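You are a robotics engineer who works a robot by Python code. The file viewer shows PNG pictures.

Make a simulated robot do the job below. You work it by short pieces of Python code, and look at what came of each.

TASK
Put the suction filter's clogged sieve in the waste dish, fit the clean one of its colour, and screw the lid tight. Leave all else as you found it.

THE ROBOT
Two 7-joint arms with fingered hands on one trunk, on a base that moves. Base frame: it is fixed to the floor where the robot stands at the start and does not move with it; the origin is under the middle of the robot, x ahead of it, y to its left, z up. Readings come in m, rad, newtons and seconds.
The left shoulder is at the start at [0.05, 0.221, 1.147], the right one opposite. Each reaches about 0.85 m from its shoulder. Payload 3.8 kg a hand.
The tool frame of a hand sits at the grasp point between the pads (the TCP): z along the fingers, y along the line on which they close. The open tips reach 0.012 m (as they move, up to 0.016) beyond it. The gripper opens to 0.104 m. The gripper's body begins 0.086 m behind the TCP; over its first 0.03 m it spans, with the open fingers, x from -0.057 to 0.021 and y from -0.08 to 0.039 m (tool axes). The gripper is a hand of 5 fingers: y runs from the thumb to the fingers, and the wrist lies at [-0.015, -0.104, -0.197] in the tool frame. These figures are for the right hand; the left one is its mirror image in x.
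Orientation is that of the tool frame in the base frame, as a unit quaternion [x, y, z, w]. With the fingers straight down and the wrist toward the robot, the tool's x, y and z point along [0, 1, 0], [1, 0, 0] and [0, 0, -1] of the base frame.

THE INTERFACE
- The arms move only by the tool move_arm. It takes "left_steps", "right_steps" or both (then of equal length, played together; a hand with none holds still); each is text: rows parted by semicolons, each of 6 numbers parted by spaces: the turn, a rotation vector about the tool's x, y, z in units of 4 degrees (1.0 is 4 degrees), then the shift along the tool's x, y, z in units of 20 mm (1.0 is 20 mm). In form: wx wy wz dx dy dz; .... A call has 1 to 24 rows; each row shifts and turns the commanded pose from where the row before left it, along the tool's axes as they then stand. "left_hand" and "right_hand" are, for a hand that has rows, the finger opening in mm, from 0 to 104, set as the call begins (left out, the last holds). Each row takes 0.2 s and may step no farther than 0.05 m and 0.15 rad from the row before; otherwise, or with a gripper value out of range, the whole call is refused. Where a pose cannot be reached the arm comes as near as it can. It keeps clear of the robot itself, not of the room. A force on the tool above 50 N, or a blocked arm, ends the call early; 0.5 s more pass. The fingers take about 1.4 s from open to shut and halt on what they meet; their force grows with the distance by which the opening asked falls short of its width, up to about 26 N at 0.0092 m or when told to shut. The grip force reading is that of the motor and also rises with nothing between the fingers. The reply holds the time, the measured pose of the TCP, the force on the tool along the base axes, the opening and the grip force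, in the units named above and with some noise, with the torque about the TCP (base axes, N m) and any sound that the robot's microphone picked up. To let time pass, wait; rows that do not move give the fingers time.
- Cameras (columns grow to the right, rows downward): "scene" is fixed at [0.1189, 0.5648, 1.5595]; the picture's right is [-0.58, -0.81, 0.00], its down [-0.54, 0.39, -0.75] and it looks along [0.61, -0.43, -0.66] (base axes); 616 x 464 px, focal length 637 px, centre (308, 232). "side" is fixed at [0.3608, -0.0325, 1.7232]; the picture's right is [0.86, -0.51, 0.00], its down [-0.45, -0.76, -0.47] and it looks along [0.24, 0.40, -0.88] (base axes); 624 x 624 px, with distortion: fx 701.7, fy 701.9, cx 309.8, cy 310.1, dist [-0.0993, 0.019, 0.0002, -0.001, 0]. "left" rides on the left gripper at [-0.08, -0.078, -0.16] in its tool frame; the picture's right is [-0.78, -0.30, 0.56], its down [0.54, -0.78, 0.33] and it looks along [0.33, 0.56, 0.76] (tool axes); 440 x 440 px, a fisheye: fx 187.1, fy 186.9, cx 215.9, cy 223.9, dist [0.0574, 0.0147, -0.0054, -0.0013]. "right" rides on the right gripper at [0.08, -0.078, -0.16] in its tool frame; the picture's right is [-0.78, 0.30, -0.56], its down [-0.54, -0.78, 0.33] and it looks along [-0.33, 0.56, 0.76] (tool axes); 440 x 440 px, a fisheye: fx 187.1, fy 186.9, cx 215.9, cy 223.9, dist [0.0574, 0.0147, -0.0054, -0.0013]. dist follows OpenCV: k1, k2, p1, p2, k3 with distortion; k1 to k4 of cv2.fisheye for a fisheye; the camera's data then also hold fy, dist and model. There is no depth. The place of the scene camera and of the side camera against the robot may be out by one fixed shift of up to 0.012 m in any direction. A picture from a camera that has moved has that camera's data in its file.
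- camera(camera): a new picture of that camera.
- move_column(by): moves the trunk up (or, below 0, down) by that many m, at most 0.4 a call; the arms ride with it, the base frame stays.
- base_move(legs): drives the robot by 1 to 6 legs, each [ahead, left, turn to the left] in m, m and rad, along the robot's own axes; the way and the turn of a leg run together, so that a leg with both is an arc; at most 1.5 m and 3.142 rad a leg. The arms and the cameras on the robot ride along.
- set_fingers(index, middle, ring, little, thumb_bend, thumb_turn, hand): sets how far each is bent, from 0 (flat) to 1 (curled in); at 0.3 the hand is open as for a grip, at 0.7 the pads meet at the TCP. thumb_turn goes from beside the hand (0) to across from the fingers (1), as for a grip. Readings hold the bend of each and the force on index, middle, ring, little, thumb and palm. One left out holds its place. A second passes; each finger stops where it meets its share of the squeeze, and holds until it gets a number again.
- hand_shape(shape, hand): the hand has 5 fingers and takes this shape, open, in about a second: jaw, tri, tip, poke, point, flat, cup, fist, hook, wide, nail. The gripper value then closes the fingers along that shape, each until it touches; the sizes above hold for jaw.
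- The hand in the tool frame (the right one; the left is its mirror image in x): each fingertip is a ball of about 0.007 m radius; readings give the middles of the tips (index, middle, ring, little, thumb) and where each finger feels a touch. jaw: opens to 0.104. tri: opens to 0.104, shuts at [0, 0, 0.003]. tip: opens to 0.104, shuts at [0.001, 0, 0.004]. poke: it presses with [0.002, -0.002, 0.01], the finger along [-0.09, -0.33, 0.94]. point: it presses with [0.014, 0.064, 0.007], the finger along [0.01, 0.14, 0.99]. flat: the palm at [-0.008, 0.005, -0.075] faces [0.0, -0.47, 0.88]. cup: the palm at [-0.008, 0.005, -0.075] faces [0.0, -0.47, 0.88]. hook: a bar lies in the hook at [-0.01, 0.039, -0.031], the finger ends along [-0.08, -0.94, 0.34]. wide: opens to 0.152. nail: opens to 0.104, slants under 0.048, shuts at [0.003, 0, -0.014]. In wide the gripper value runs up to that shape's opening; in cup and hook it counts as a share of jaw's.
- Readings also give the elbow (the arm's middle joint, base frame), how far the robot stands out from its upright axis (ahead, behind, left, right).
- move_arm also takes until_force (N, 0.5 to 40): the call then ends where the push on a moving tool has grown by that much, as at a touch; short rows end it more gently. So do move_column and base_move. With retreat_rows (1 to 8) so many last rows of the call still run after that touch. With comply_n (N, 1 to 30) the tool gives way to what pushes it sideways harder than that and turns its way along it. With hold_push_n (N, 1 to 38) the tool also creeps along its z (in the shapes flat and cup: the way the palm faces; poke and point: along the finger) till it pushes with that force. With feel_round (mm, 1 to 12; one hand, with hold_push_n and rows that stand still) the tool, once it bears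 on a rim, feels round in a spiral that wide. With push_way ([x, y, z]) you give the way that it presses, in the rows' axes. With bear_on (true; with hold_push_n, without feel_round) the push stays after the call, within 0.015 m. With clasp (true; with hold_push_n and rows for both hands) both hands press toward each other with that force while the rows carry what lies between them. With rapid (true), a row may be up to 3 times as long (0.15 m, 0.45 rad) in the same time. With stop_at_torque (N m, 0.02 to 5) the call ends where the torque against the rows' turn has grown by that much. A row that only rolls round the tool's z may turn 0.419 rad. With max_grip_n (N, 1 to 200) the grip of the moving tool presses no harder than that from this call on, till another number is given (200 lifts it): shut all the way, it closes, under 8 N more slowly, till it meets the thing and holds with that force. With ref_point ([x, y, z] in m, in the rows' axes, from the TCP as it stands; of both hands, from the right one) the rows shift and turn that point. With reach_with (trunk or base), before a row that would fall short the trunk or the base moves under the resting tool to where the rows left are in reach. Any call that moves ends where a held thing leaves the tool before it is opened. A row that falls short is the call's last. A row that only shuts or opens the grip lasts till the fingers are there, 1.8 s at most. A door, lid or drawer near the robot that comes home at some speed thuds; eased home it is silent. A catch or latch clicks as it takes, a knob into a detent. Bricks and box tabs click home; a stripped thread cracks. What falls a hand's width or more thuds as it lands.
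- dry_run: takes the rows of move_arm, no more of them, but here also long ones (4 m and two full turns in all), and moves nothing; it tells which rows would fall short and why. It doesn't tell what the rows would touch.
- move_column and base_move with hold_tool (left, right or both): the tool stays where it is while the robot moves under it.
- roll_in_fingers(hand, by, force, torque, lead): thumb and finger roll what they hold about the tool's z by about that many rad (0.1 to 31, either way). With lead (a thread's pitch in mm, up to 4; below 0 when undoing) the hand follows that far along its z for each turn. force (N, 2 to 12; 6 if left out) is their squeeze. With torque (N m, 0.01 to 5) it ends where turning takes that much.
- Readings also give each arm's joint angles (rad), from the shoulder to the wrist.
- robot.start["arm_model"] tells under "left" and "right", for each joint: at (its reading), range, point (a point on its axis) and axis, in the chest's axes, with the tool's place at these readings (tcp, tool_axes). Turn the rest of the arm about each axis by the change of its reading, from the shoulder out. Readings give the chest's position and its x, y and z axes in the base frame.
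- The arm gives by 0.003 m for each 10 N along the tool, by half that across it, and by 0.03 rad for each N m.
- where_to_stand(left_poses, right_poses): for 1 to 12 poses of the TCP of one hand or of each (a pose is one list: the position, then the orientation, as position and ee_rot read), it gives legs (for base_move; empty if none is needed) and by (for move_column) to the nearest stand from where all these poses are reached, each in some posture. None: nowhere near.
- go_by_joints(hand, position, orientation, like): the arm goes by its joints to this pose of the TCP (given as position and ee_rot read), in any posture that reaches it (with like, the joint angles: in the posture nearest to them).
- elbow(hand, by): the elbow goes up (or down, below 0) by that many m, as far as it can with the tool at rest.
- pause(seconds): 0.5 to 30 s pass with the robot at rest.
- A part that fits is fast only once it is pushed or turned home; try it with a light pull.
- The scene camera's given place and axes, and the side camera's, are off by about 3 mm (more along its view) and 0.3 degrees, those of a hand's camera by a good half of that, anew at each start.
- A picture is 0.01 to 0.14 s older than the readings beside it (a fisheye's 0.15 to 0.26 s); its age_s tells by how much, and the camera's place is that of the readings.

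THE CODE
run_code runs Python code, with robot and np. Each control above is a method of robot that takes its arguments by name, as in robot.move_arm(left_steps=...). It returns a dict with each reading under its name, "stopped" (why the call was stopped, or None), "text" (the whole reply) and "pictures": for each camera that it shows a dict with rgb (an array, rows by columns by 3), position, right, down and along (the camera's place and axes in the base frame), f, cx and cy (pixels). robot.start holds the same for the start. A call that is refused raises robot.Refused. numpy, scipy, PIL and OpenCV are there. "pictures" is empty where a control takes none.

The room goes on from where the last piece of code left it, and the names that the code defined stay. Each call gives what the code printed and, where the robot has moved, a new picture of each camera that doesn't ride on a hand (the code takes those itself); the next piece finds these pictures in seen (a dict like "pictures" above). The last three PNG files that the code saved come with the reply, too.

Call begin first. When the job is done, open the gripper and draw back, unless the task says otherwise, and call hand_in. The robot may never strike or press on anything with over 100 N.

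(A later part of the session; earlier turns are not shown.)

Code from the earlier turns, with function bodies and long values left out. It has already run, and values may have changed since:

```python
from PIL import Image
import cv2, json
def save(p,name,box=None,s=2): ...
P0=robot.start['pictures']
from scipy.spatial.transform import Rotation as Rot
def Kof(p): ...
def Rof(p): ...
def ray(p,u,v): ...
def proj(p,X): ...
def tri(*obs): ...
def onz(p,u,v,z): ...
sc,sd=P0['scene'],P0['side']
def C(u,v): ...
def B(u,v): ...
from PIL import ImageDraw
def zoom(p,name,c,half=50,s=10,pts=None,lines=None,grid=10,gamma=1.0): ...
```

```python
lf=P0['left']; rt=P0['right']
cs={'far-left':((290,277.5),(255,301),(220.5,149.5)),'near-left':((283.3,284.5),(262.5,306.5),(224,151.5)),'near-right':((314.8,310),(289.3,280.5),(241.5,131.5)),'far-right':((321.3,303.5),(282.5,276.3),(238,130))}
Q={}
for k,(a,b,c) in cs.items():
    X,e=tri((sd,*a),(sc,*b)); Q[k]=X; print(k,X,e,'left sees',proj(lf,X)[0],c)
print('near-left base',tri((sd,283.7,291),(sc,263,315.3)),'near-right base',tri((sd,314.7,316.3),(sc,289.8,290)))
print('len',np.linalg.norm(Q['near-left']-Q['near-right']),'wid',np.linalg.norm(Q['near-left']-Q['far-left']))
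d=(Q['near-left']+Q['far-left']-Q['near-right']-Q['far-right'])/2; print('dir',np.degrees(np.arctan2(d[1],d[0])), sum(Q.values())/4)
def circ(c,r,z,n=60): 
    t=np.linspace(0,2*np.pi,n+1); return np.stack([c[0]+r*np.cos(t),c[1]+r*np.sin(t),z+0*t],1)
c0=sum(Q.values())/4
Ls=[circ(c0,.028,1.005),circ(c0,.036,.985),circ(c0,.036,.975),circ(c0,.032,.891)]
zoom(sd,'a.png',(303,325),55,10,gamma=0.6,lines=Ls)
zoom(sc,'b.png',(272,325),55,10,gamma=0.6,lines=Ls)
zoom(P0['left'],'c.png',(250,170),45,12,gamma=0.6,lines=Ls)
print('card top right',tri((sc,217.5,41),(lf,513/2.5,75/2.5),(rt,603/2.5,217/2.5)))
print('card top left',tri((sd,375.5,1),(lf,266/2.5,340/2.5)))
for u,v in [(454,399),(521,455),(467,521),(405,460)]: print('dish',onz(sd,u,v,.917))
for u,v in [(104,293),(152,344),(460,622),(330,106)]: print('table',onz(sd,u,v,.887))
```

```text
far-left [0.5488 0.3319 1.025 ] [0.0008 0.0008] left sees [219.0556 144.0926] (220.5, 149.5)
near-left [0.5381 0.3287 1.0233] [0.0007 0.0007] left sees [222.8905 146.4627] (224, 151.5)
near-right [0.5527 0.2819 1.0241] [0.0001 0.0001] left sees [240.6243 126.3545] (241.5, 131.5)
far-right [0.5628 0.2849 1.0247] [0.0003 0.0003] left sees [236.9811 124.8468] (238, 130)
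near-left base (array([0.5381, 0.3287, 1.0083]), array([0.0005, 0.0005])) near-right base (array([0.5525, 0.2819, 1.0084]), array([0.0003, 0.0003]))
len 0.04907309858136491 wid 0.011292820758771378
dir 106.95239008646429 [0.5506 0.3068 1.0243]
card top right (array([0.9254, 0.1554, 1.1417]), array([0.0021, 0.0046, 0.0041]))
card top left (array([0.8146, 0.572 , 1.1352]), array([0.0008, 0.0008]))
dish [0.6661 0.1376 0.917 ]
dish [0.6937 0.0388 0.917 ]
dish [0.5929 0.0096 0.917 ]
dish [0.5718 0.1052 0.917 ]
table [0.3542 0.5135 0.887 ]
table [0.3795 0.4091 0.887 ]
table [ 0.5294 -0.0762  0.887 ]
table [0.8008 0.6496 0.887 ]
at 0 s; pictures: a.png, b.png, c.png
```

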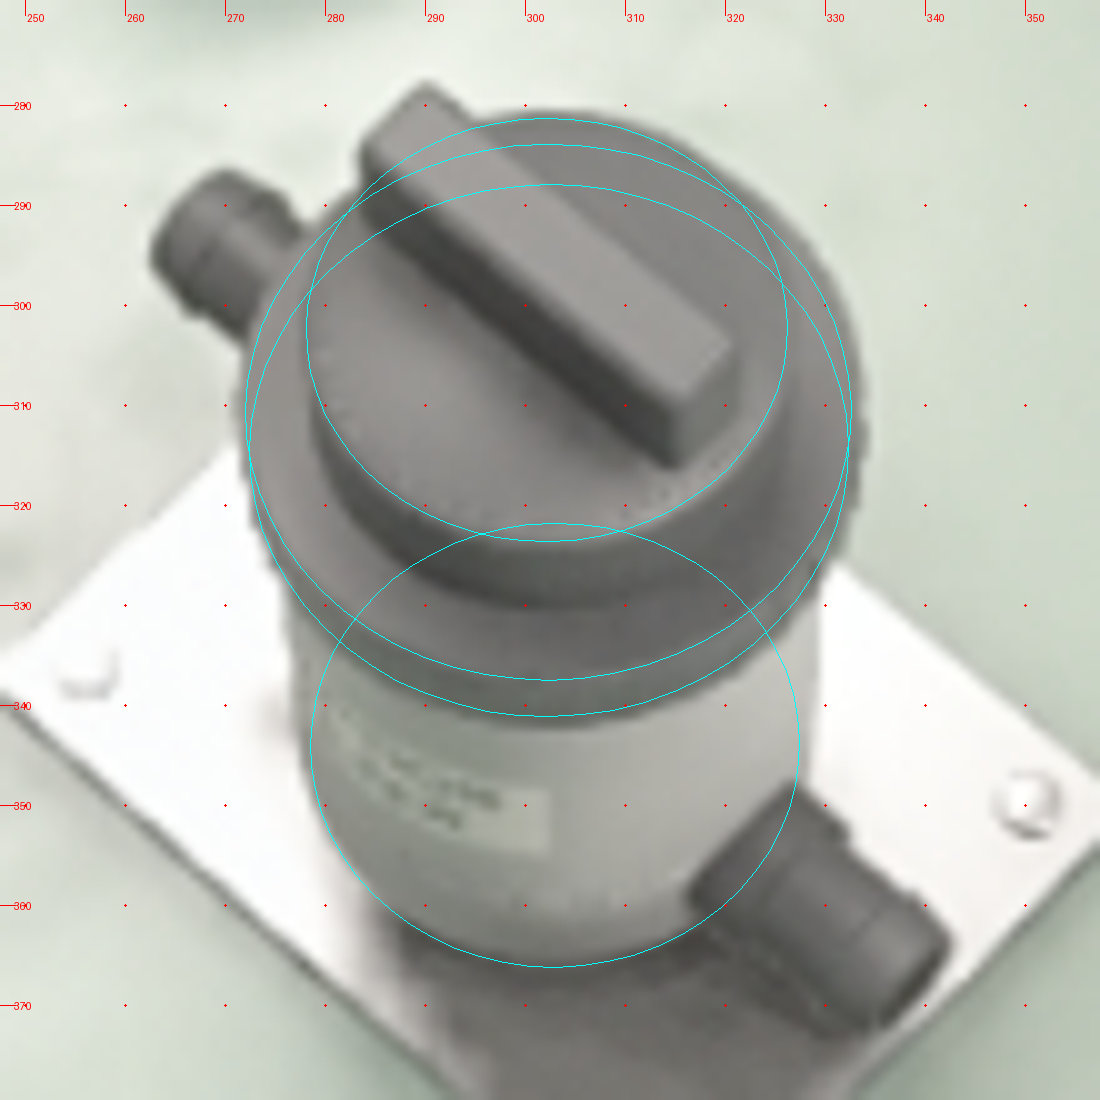

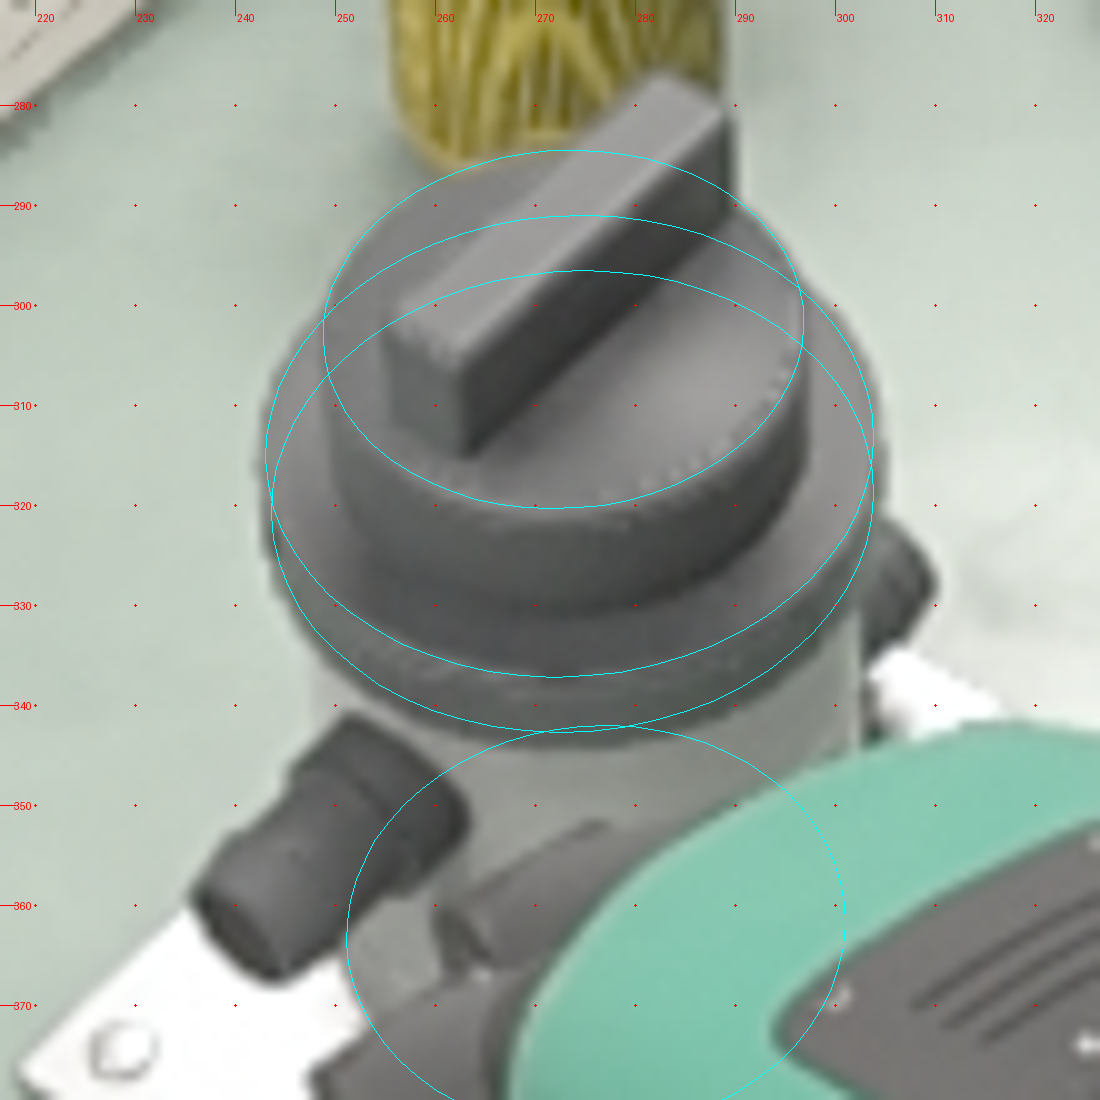

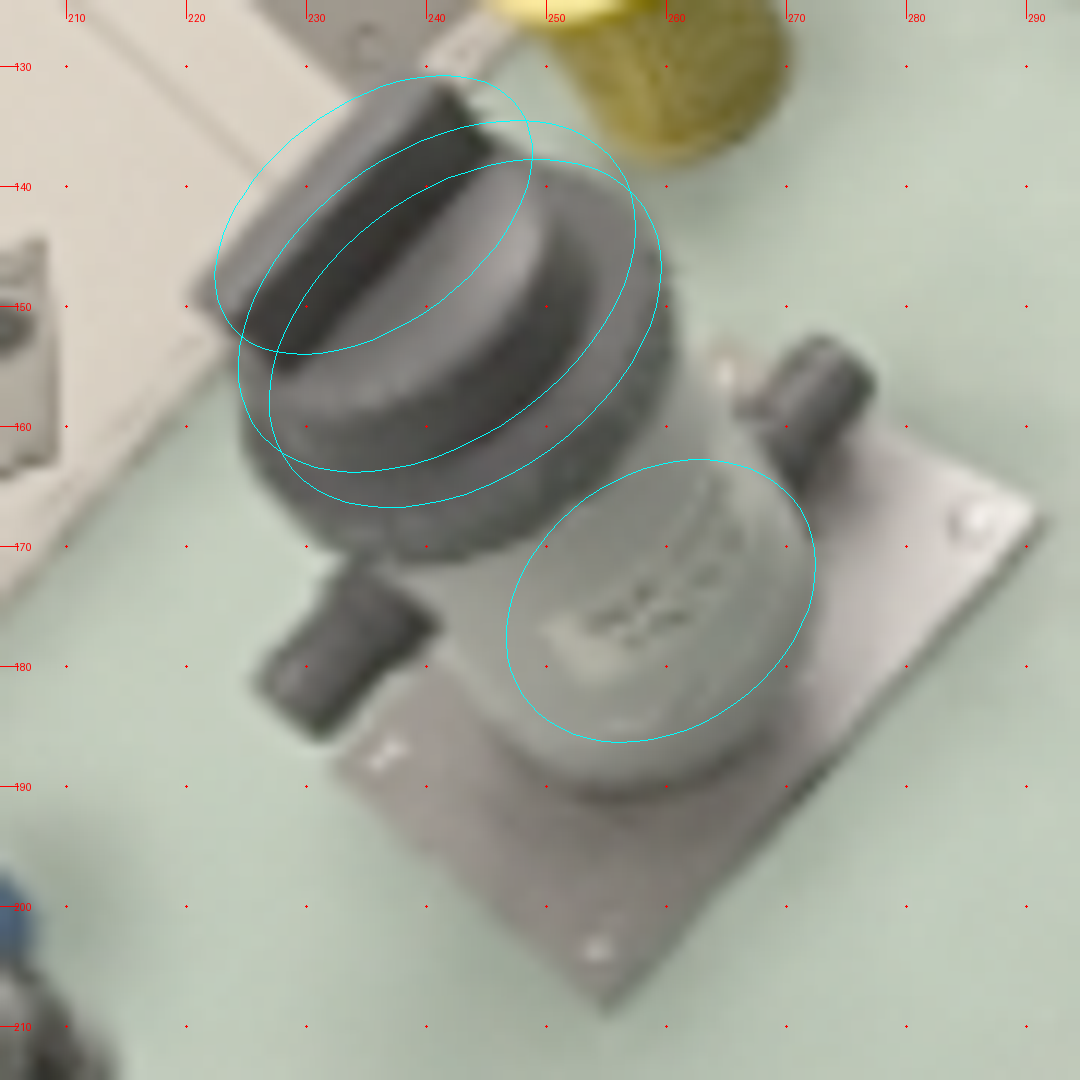

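```python
S={'r':robot.start}
R0=np.array([[0,1,0],[1,0,0],[0,0,-1.]])
def Ryaw(deg): return Rot.from_euler('z',deg,degrees=True).as_matrix()@R0
def upd(r):
    if 'left_position' in r: S['r']=r
    return r
def pose(h='left',r=None):
    r=r or S['r']; return np.array(r[h+'_position'],float),Rot.from_quat(r[h+'_ee_rot']).as_matrix()
def yawof(R): return np.degrees(np.arctan2(R[1,1],R[0,1]))
def rows_between(p,R,p1,R1,step=0.02,astep=0.1,n=None):
    w=Rot.from_matrix(R.T@R1).as_rotvec(); d=np.array(p1)-p
    if n is None: n=max(1,int(np.ceil(np.linalg.norm(d)/step)),int(np.ceil(np.linalg.norm(w)/astep)))
    rows=[];Rc=R.copy()
    for i in range(n):
        rows.append(np.r_[np.degrees(w/n)/4,Rc.T@(d/n)/0.02]); Rc=Rc@Rot.from_rotvec(w/n).as_matrix()
    return rows
def fmt(rows): return '; '.join(' '.join('%.4f'%x for x in r) for r in rows)
def show(h='left',r=None):
    r=r or S['r']; p,R=pose(h,r)
    print('t',r['t'],h,'p',p,'yaw %.1f'%yawof(R),'z-axis',R[:,2],'F',r[h+'_force'],'T',r[h+'_wrist_torque'],'w',r[h+'_width'],'g',r[h+'_grip_force'],'ff',r[h+'_finger forces'],'stopped',r['stopped'])
    ex=[k for k in r if k not in robot.start]
    if ex: print('   extra',{k:r[k] for k in ex})
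def run_rows(h,rows,grip=None,**kw):
    for i in range(0,len(rows),24):
        a={h+'_steps':fmt(rows[i:i+24])}
        if grip is not None and i==0: a[h+'_hand']=grip
        r=upd(robot.move_arm(**a,**kw))
        if r['stopped']: break
    return r
def goto(h,p1,R1=None,step=0.02,astep=0.1,grip=None,quiet=False,**kw):
    p,R=pose(h)
    if R1 is None: R1=R
    elif np.isscalar(R1): R1=Ryaw(R1)
    r=run_rows(h,rows_between(p,R,p1,R1,step,astep),grip,**kw)
    if not quiet: show(h)
    return r
def dry(h,p1,R1):
    p,R=pose(h)
    if np.isscalar(R1): R1=Ryaw(R1)
    r=robot.dry_run(**{h+'_steps':fmt(rows_between(p,R,p1,R1,n=12))}); print(r['text'])
def cam(c):
    r=robot.camera(camera=c); upd(r); return r['pictures'][c]
dry('right',[0.36,-0.2,1.16],0)
r=goto('right',[0.36,-0.2,1.16],0)
print(r['text']); print(r['pictures'].keys())
```

```text
every row is in reach
right fingertips at the last pose, as now bent (base frame): [[0.418, -0.195, 1.158], [0.419, -0.212, 1.157], [0.419, -0.229, 1.161], [0.417, -0.244, 1.18], [0.301, -0.201, 1.159]]
t 3.5 right p [ 0.3588 -0.2009  1.1601] yaw 0.2 z-axis [-0.      0.0028 -1.    ] F [-0.1, -0.5, 0.3] T [0.0, 0.03, 0.02] w 0.1034 g 0.0 ff [0.0, 0.0, 0.1, 0.0, 0.0, 0.0] stopped None
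   extra {"right joints allow a turn about the tool's z of": [4.014, -0.698]}
t: 3.5
left_position: [0.3407, 0.3866, 1.0646]
left_ee_rot: [0.707, 0.707, 0.001, -0.001]
left_force: [0.0, 0.4, 0.0]
left_wrist_torque: [-0.03, 0.02, -0.05]
left_width: 0.1034
left_grip_force: 0.1
left_shape: jaw
left_bend: [0.3, 0.3, 0.3, 0.3, 0.3, 0.97]
left_finger forces: [0.0, 0.1, 0.1, 0.0, 0.0, 0.0]
left_fingertips: [[-0.0069, 0.0583, 0.0036], [0.0112, 0.0586, 0.0039], [0.028, 0.0597, 0.0], [0.0432, 0.0565, -0.0201], [0.0001, -0.0589, 0.0019]]
left_joint angles: [-0.557, 1.119, 1.328, 2.393, 1.477, -1.618, 0.379]
left_elbow: [-0.0106, 0.4966, 1.0625]
right_position: [0.3588, -0.2009, 1.1601]
right_ee_rot: [0.706, 0.708, 0.001, -0.001]
right_force: [-0.1, -0.5, 0.3]
right_wrist_torque: [0.0, 0.03, 0.02]
right_width: 0.1034
right_grip_force: 0.0
right_shape: jaw
right_bend: [0.3, 0.3, 0.3, 0.3, 0.3, 0.97]
right_finger forces: [0.0, 0.0, 0.1, 0.0, 0.0, 0.0]
right_fingertips: [[0.0057, 0.0587, 0.0025], [-0.011, 0.0599, 0.0038], [-0.0283, 0.0589, 0.0], [-0.0435, 0.0573, -0.0188], [-0.0005, -0.0594, 0.0013]]
right_joint angles: [2.197, 1.257, -1.236, 2.356, -1.477, 1.733, -2.042]
right_elbow: [0.1485, -0.4872, 1.2087]
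right joints allow a turn about the tool's z of: [4.014, -0.698]
trunk travel left (down, up): [-0.225, 0.231]
robot x, y, heading: [0.0, -0.0013, -0.002]
stands out: [0.434, 0.316, 0.562, 0.559]
chest position: [0.0118, -0.0002, 1.1512]
chest axes: [[0.9898, 0.0001, -0.1423], [-0.0001, 1.0, 0.0003], [0.1423, -0.0003, 0.9898]]
dict_keys([])
at 4 s; pictures: scene, side
```

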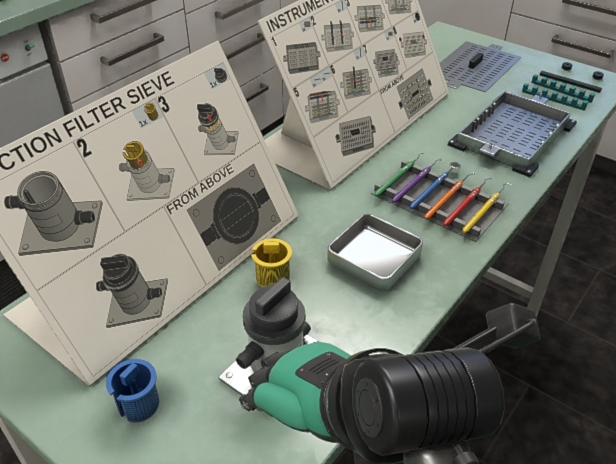

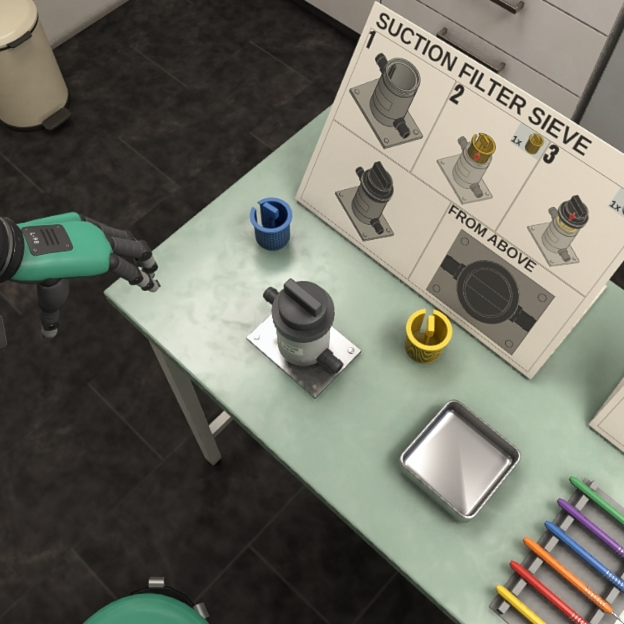

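```python
V0={'scene':seen['scene'],'side':seen['side']}
views=[]
def snap(tag,cams=('left',)):
    d={'tag':tag}
    for c in cams: d[c]=cam(c)
    d['r']=S['r']; views.append(d); return d
snap('start',('left','side','scene'))
goto('left',[0.36,0.386,1.10],0)
r=upd(robot.hand_shape(shape='tri',hand='left')); print(r['left_fingertips'],r['left_bend'])
goto('left',[0.47,0.33,1.10],0)
robot.pause(seconds=0.5)
v=snap('a',('left','side','scene'))
print(S['r']['left_joint angles'],S['r']['left_elbow'])
for y in (-90,-60,60,90,120):
    print(y); dry('left',[0.545,0.305,1.0],y)
save(v['left'],'a.png',None,2.5)
```

```text
t 4.6 left p [0.3579 0.3859 1.1   ] yaw -0.2 z-axis [-0.0014  0.0014 -1.    ] F [0.3, -0.9, -0.4] T [0.0, -0.01, 0.02] w 0.1034 g 0.0 ff [0.0, 0.0, 0.1, 0.0, 0.0, 0.0] stopped None
   extra {"left joints allow a turn about the tool's z of": [2.094, -0.873]}
[[-0.0086, 0.058, 0.0031], [0.0085, 0.0591, 0.0041], [0.0247, -0.0071, -0.0514], [0.0379, -0.0082, -0.0561], [0.0001, -0.0589, 0.0019]] [0.31, 0.3, 0.93, 0.92, 0.3, 0.97]
t 7.5 left p [0.4684 0.3297 1.1002] yaw 0.0 z-axis [ 0.0014 -0.0042 -1.    ] F [-0.6, -0.5, 0.6] T [0.03, -0.03, -0.03] w 0.1021 g 0.0 ff [0.1, 0.0, 0.0, 0.0, 0.0, 0.0] stopped None
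   extra {"left joints allow a turn about the tool's z of": [2.618, -2.269]}
[-0.576, 1.691, 1.15, 2.066, 1.492, -1.367, 0.62] [0.0984, 0.5074, 1.1852]
-90
every row is in reach
left fingertips at the last pose, as now bent (base frame): [[0.536, 0.247, 0.998], [0.554, 0.246, 0.996], [0.57, 0.312, 1.055], [0.582, 0.313, 1.061], [0.545, 0.365, 0.998]]
-60
every row is in reach
left fingertips at the last pose, as now bent (base frame): [[0.566, 0.251, 0.997], [0.582, 0.259, 0.996], [0.563, 0.324, 1.055], [0.573, 0.331, 1.061], [0.515, 0.357, 0.998]]
60
every row is in reach
left fingertips at the last pose, as now bent (base frame): [[0.582, 0.351, 0.997], [0.567, 0.361, 0.996], [0.52, 0.312, 1.055], [0.509, 0.317, 1.061], [0.515, 0.253, 0.998]]
90
every row is in reach
left fingertips at the last pose, as now bent (base frame): [[0.554, 0.364, 0.997], [0.536, 0.365, 0.996], [0.52, 0.299, 1.055], [0.508, 0.298, 1.061], [0.545, 0.246, 0.998]]
120
every row is in reach
left fingertips at the last pose, as now bent (base frame): [[0.524, 0.36, 0.997], [0.508, 0.352, 0.996], [0.527, 0.287, 1.055], [0.517, 0.28, 1.061], [0.575, 0.254, 0.998]]
at 8 s; pictures: scene, side, a.png
```

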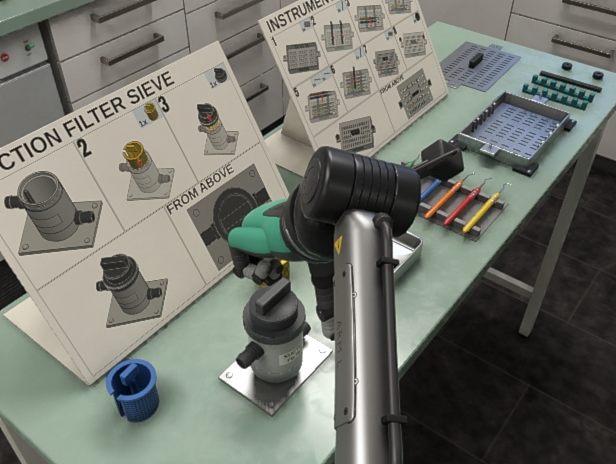

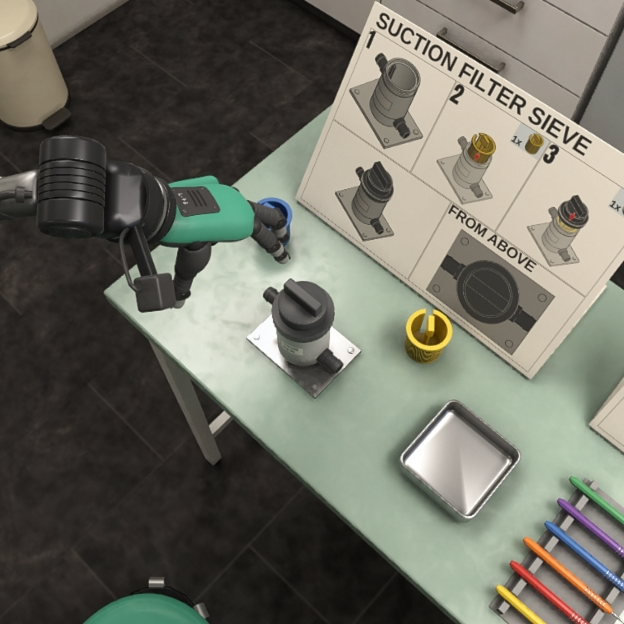

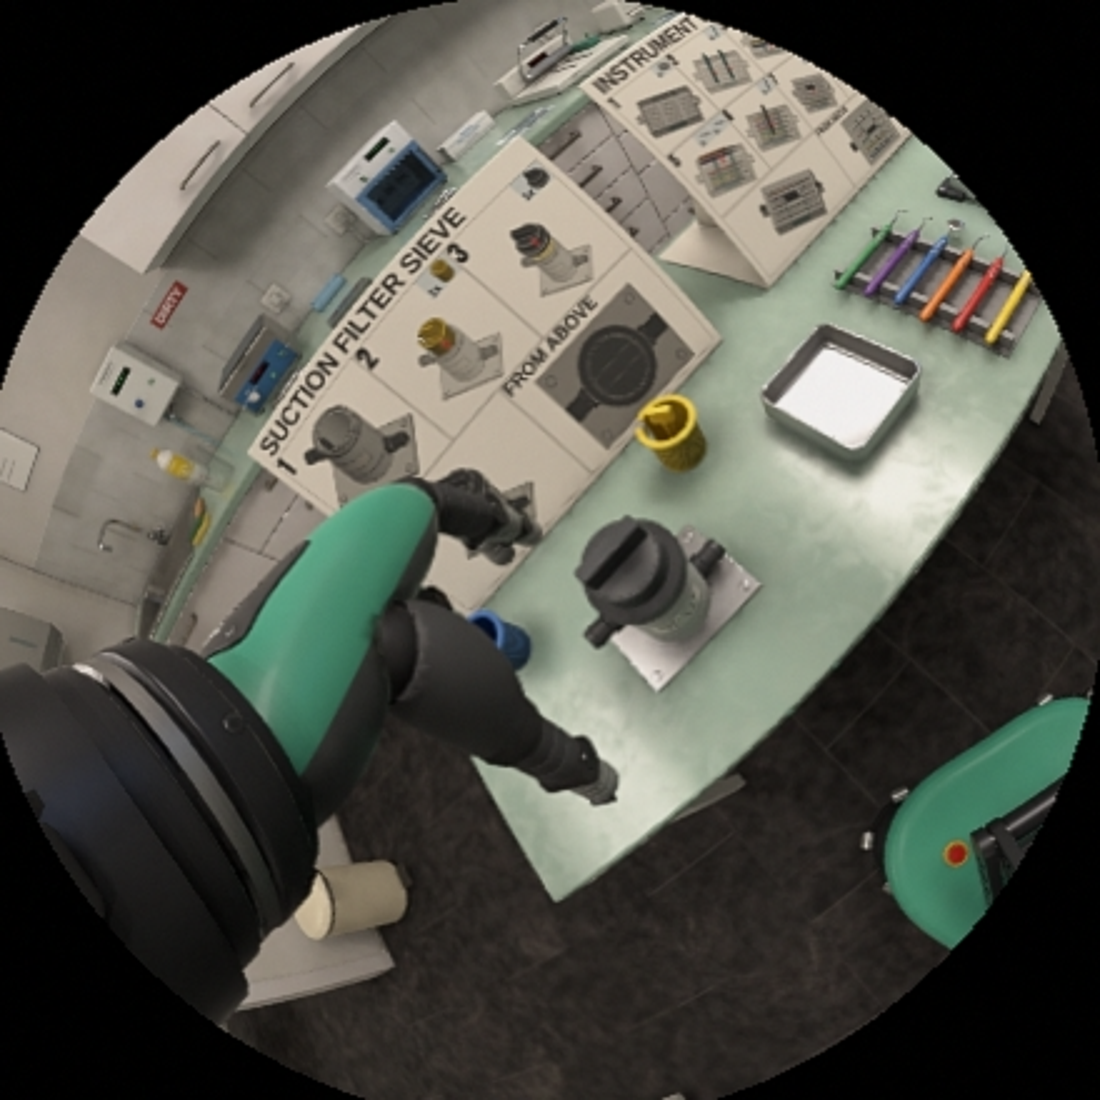

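```python
ims=[]
for y in (0,70,-70):
    goto('left',[0.545,0.305,1.07],y); upd(robot.pause(seconds=0.5))
    v=snap('h%d'%y,('left','side','scene')); print(S['r']['left_joint angles'],S['r']['left_elbow'])
for i,n in zip((-3,-2,-1),'abc'):
    p=views[i]['left']; c=proj(p,[0.545,0.305,0.97])[0]
    zoom(p,n+'.png',c,55,10,gamma=0.6,pts=list(Q.values()))
```

```text
t 9.5 left p [0.5435 0.3058 1.0706] yaw 0.1 z-axis [-0.0014 -0.0071 -1.    ] F [-0.3, -0.7, -0.8] T [0.01, 0.0, 0.0] w 0.1021 g 0.1 ff [0.1, 0.0, 0.0, 0.0, 0.0, 0.0] stopped None
   extra {"left joints allow a turn about the tool's z of": [2.094, -1.92]}
[-0.747, 1.934, 1.122, 1.855, 1.464, -1.168, 0.668] [0.1595, 0.484, 1.2181]
t 13.0 left p [0.5456 0.3053 1.0727] yaw 70.0 z-axis [-0.0029  0.0066 -1.    ] F [0.0, 0.1, -1.2] T [-0.01, 0.02, 0.01] w 0.1021 g 0.1 ff [0.0, 0.0, 0.1, 0.0, 0.1, 0.0] stopped None
   extra {"left joints allow a turn about the tool's z of": [3.316, -0.524]}
[-0.771, 2.342, 1.065, 1.665, 1.4, -1.773, 1.906] [0.2365, 0.4119, 1.271]
t 19.5 left p [0.5456 0.3056 1.0684] yaw -69.6 z-axis [ 0.003  -0.0056 -1.    ] F [-0.6, 0.8, -0.5] T [0.0, -0.01, 0.03] w 0.1021 g 0.1 ff [0.1, 0.0, 0.0, 0.1, 0.1, 0.0] stopped None
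   extra {"left joints allow a turn about the tool's z of": [1.047, -3.142]}
[-0.902, 2.086, 1.147, 1.346, 2.353, -1.307, -1.014] [0.199, 0.4599, 1.2276]
at 20 s; pictures: scene, side, a.png, b.png, c.png
```

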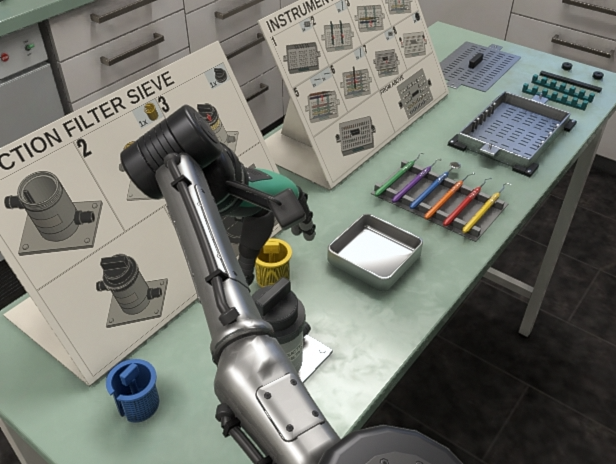

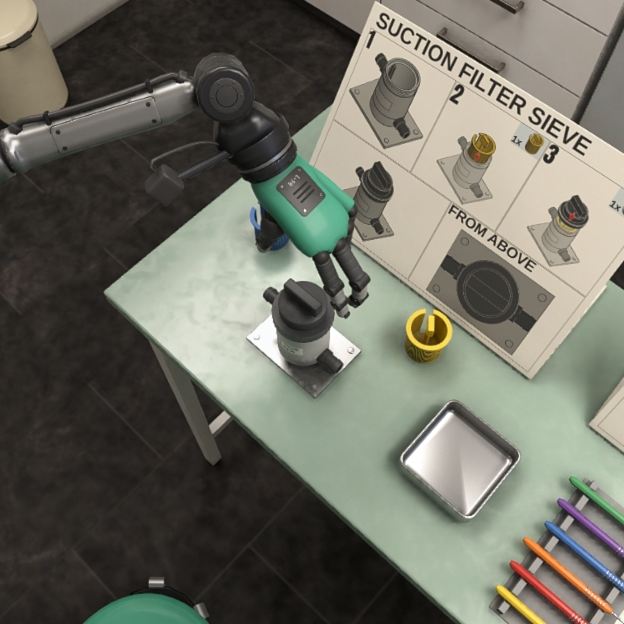

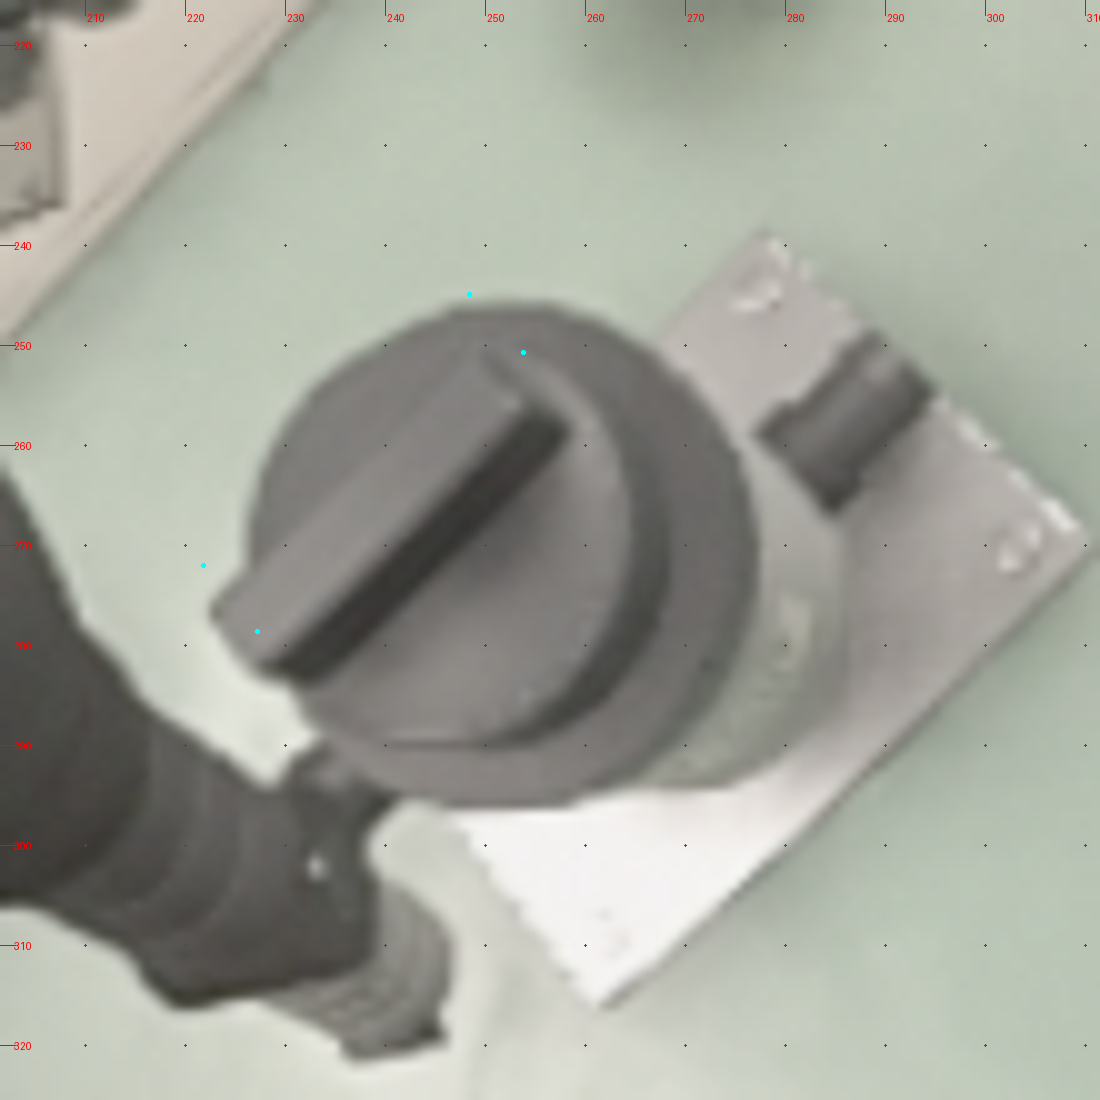

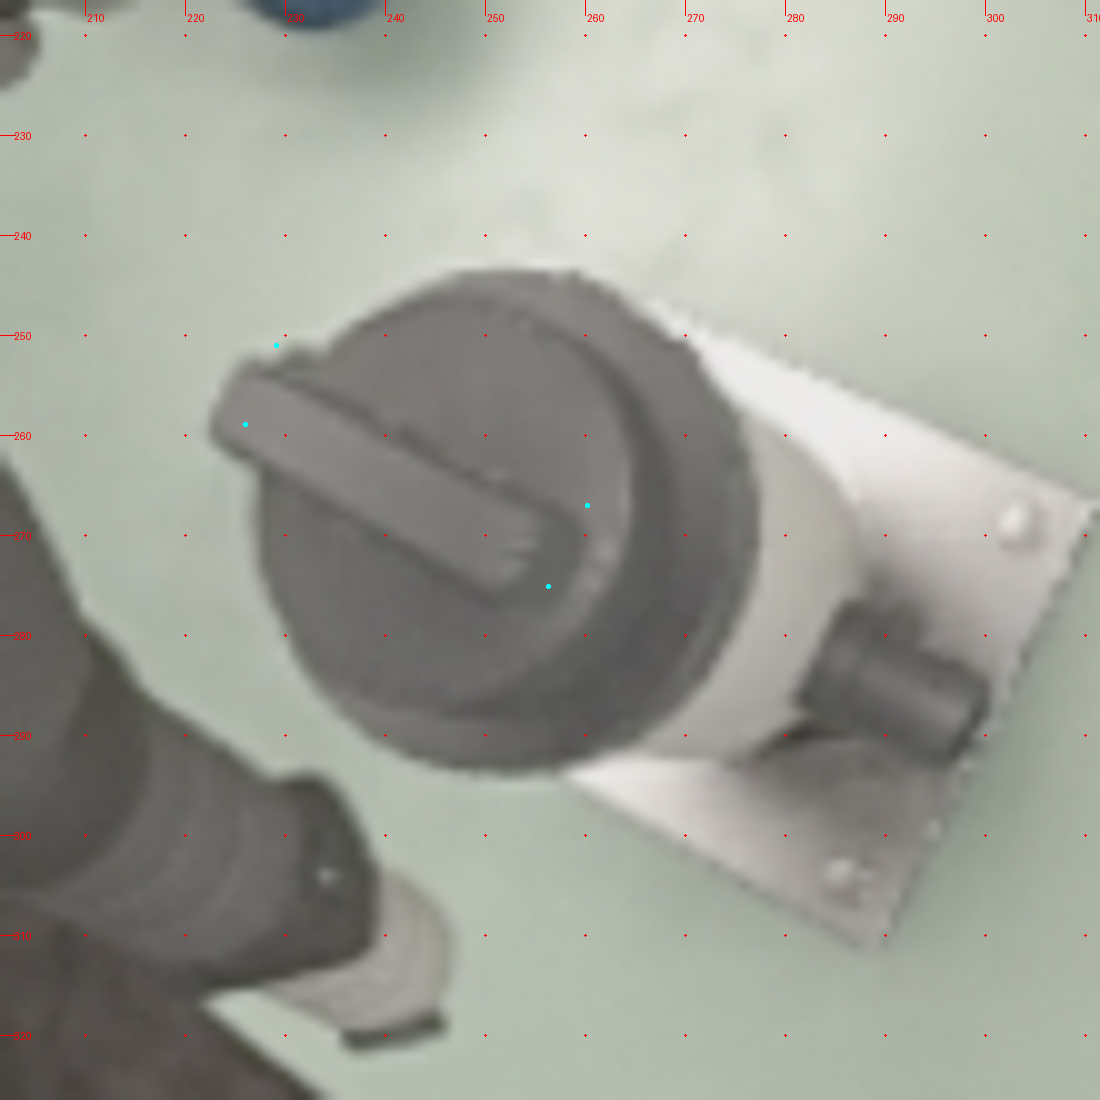

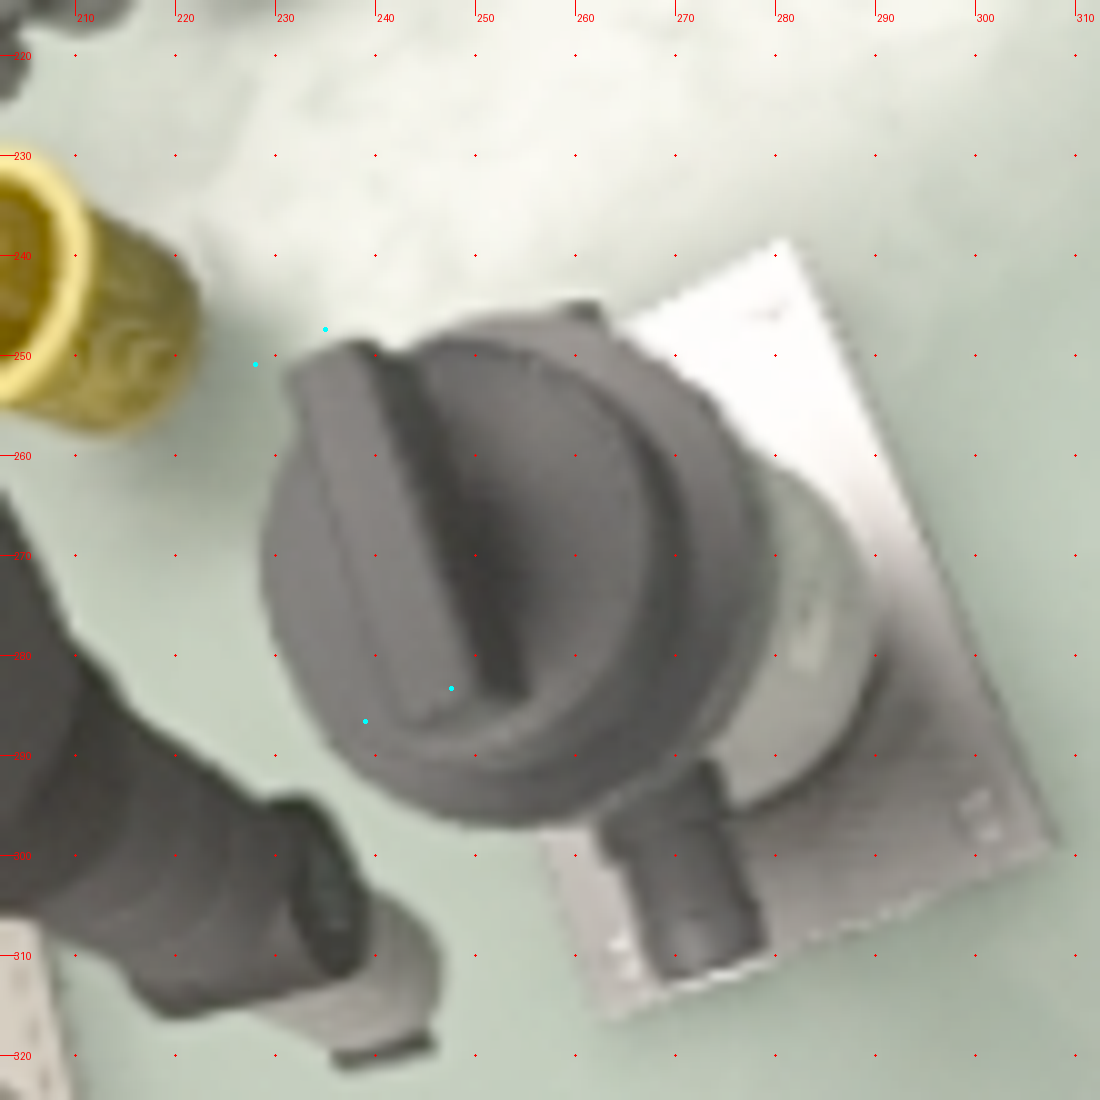

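```python
zoom(views[1]['scene'],'a.png',(277,355),68,8,gamma=0.8)
zoom(views[1]['side'],'b.png',(304,340),68,8,gamma=0.8)
zoom(views[1]['left'],'c.png',(268,235),50,11,gamma=0.7)
```

```text
at 20 s; pictures: a.png, b.png, c.png
```

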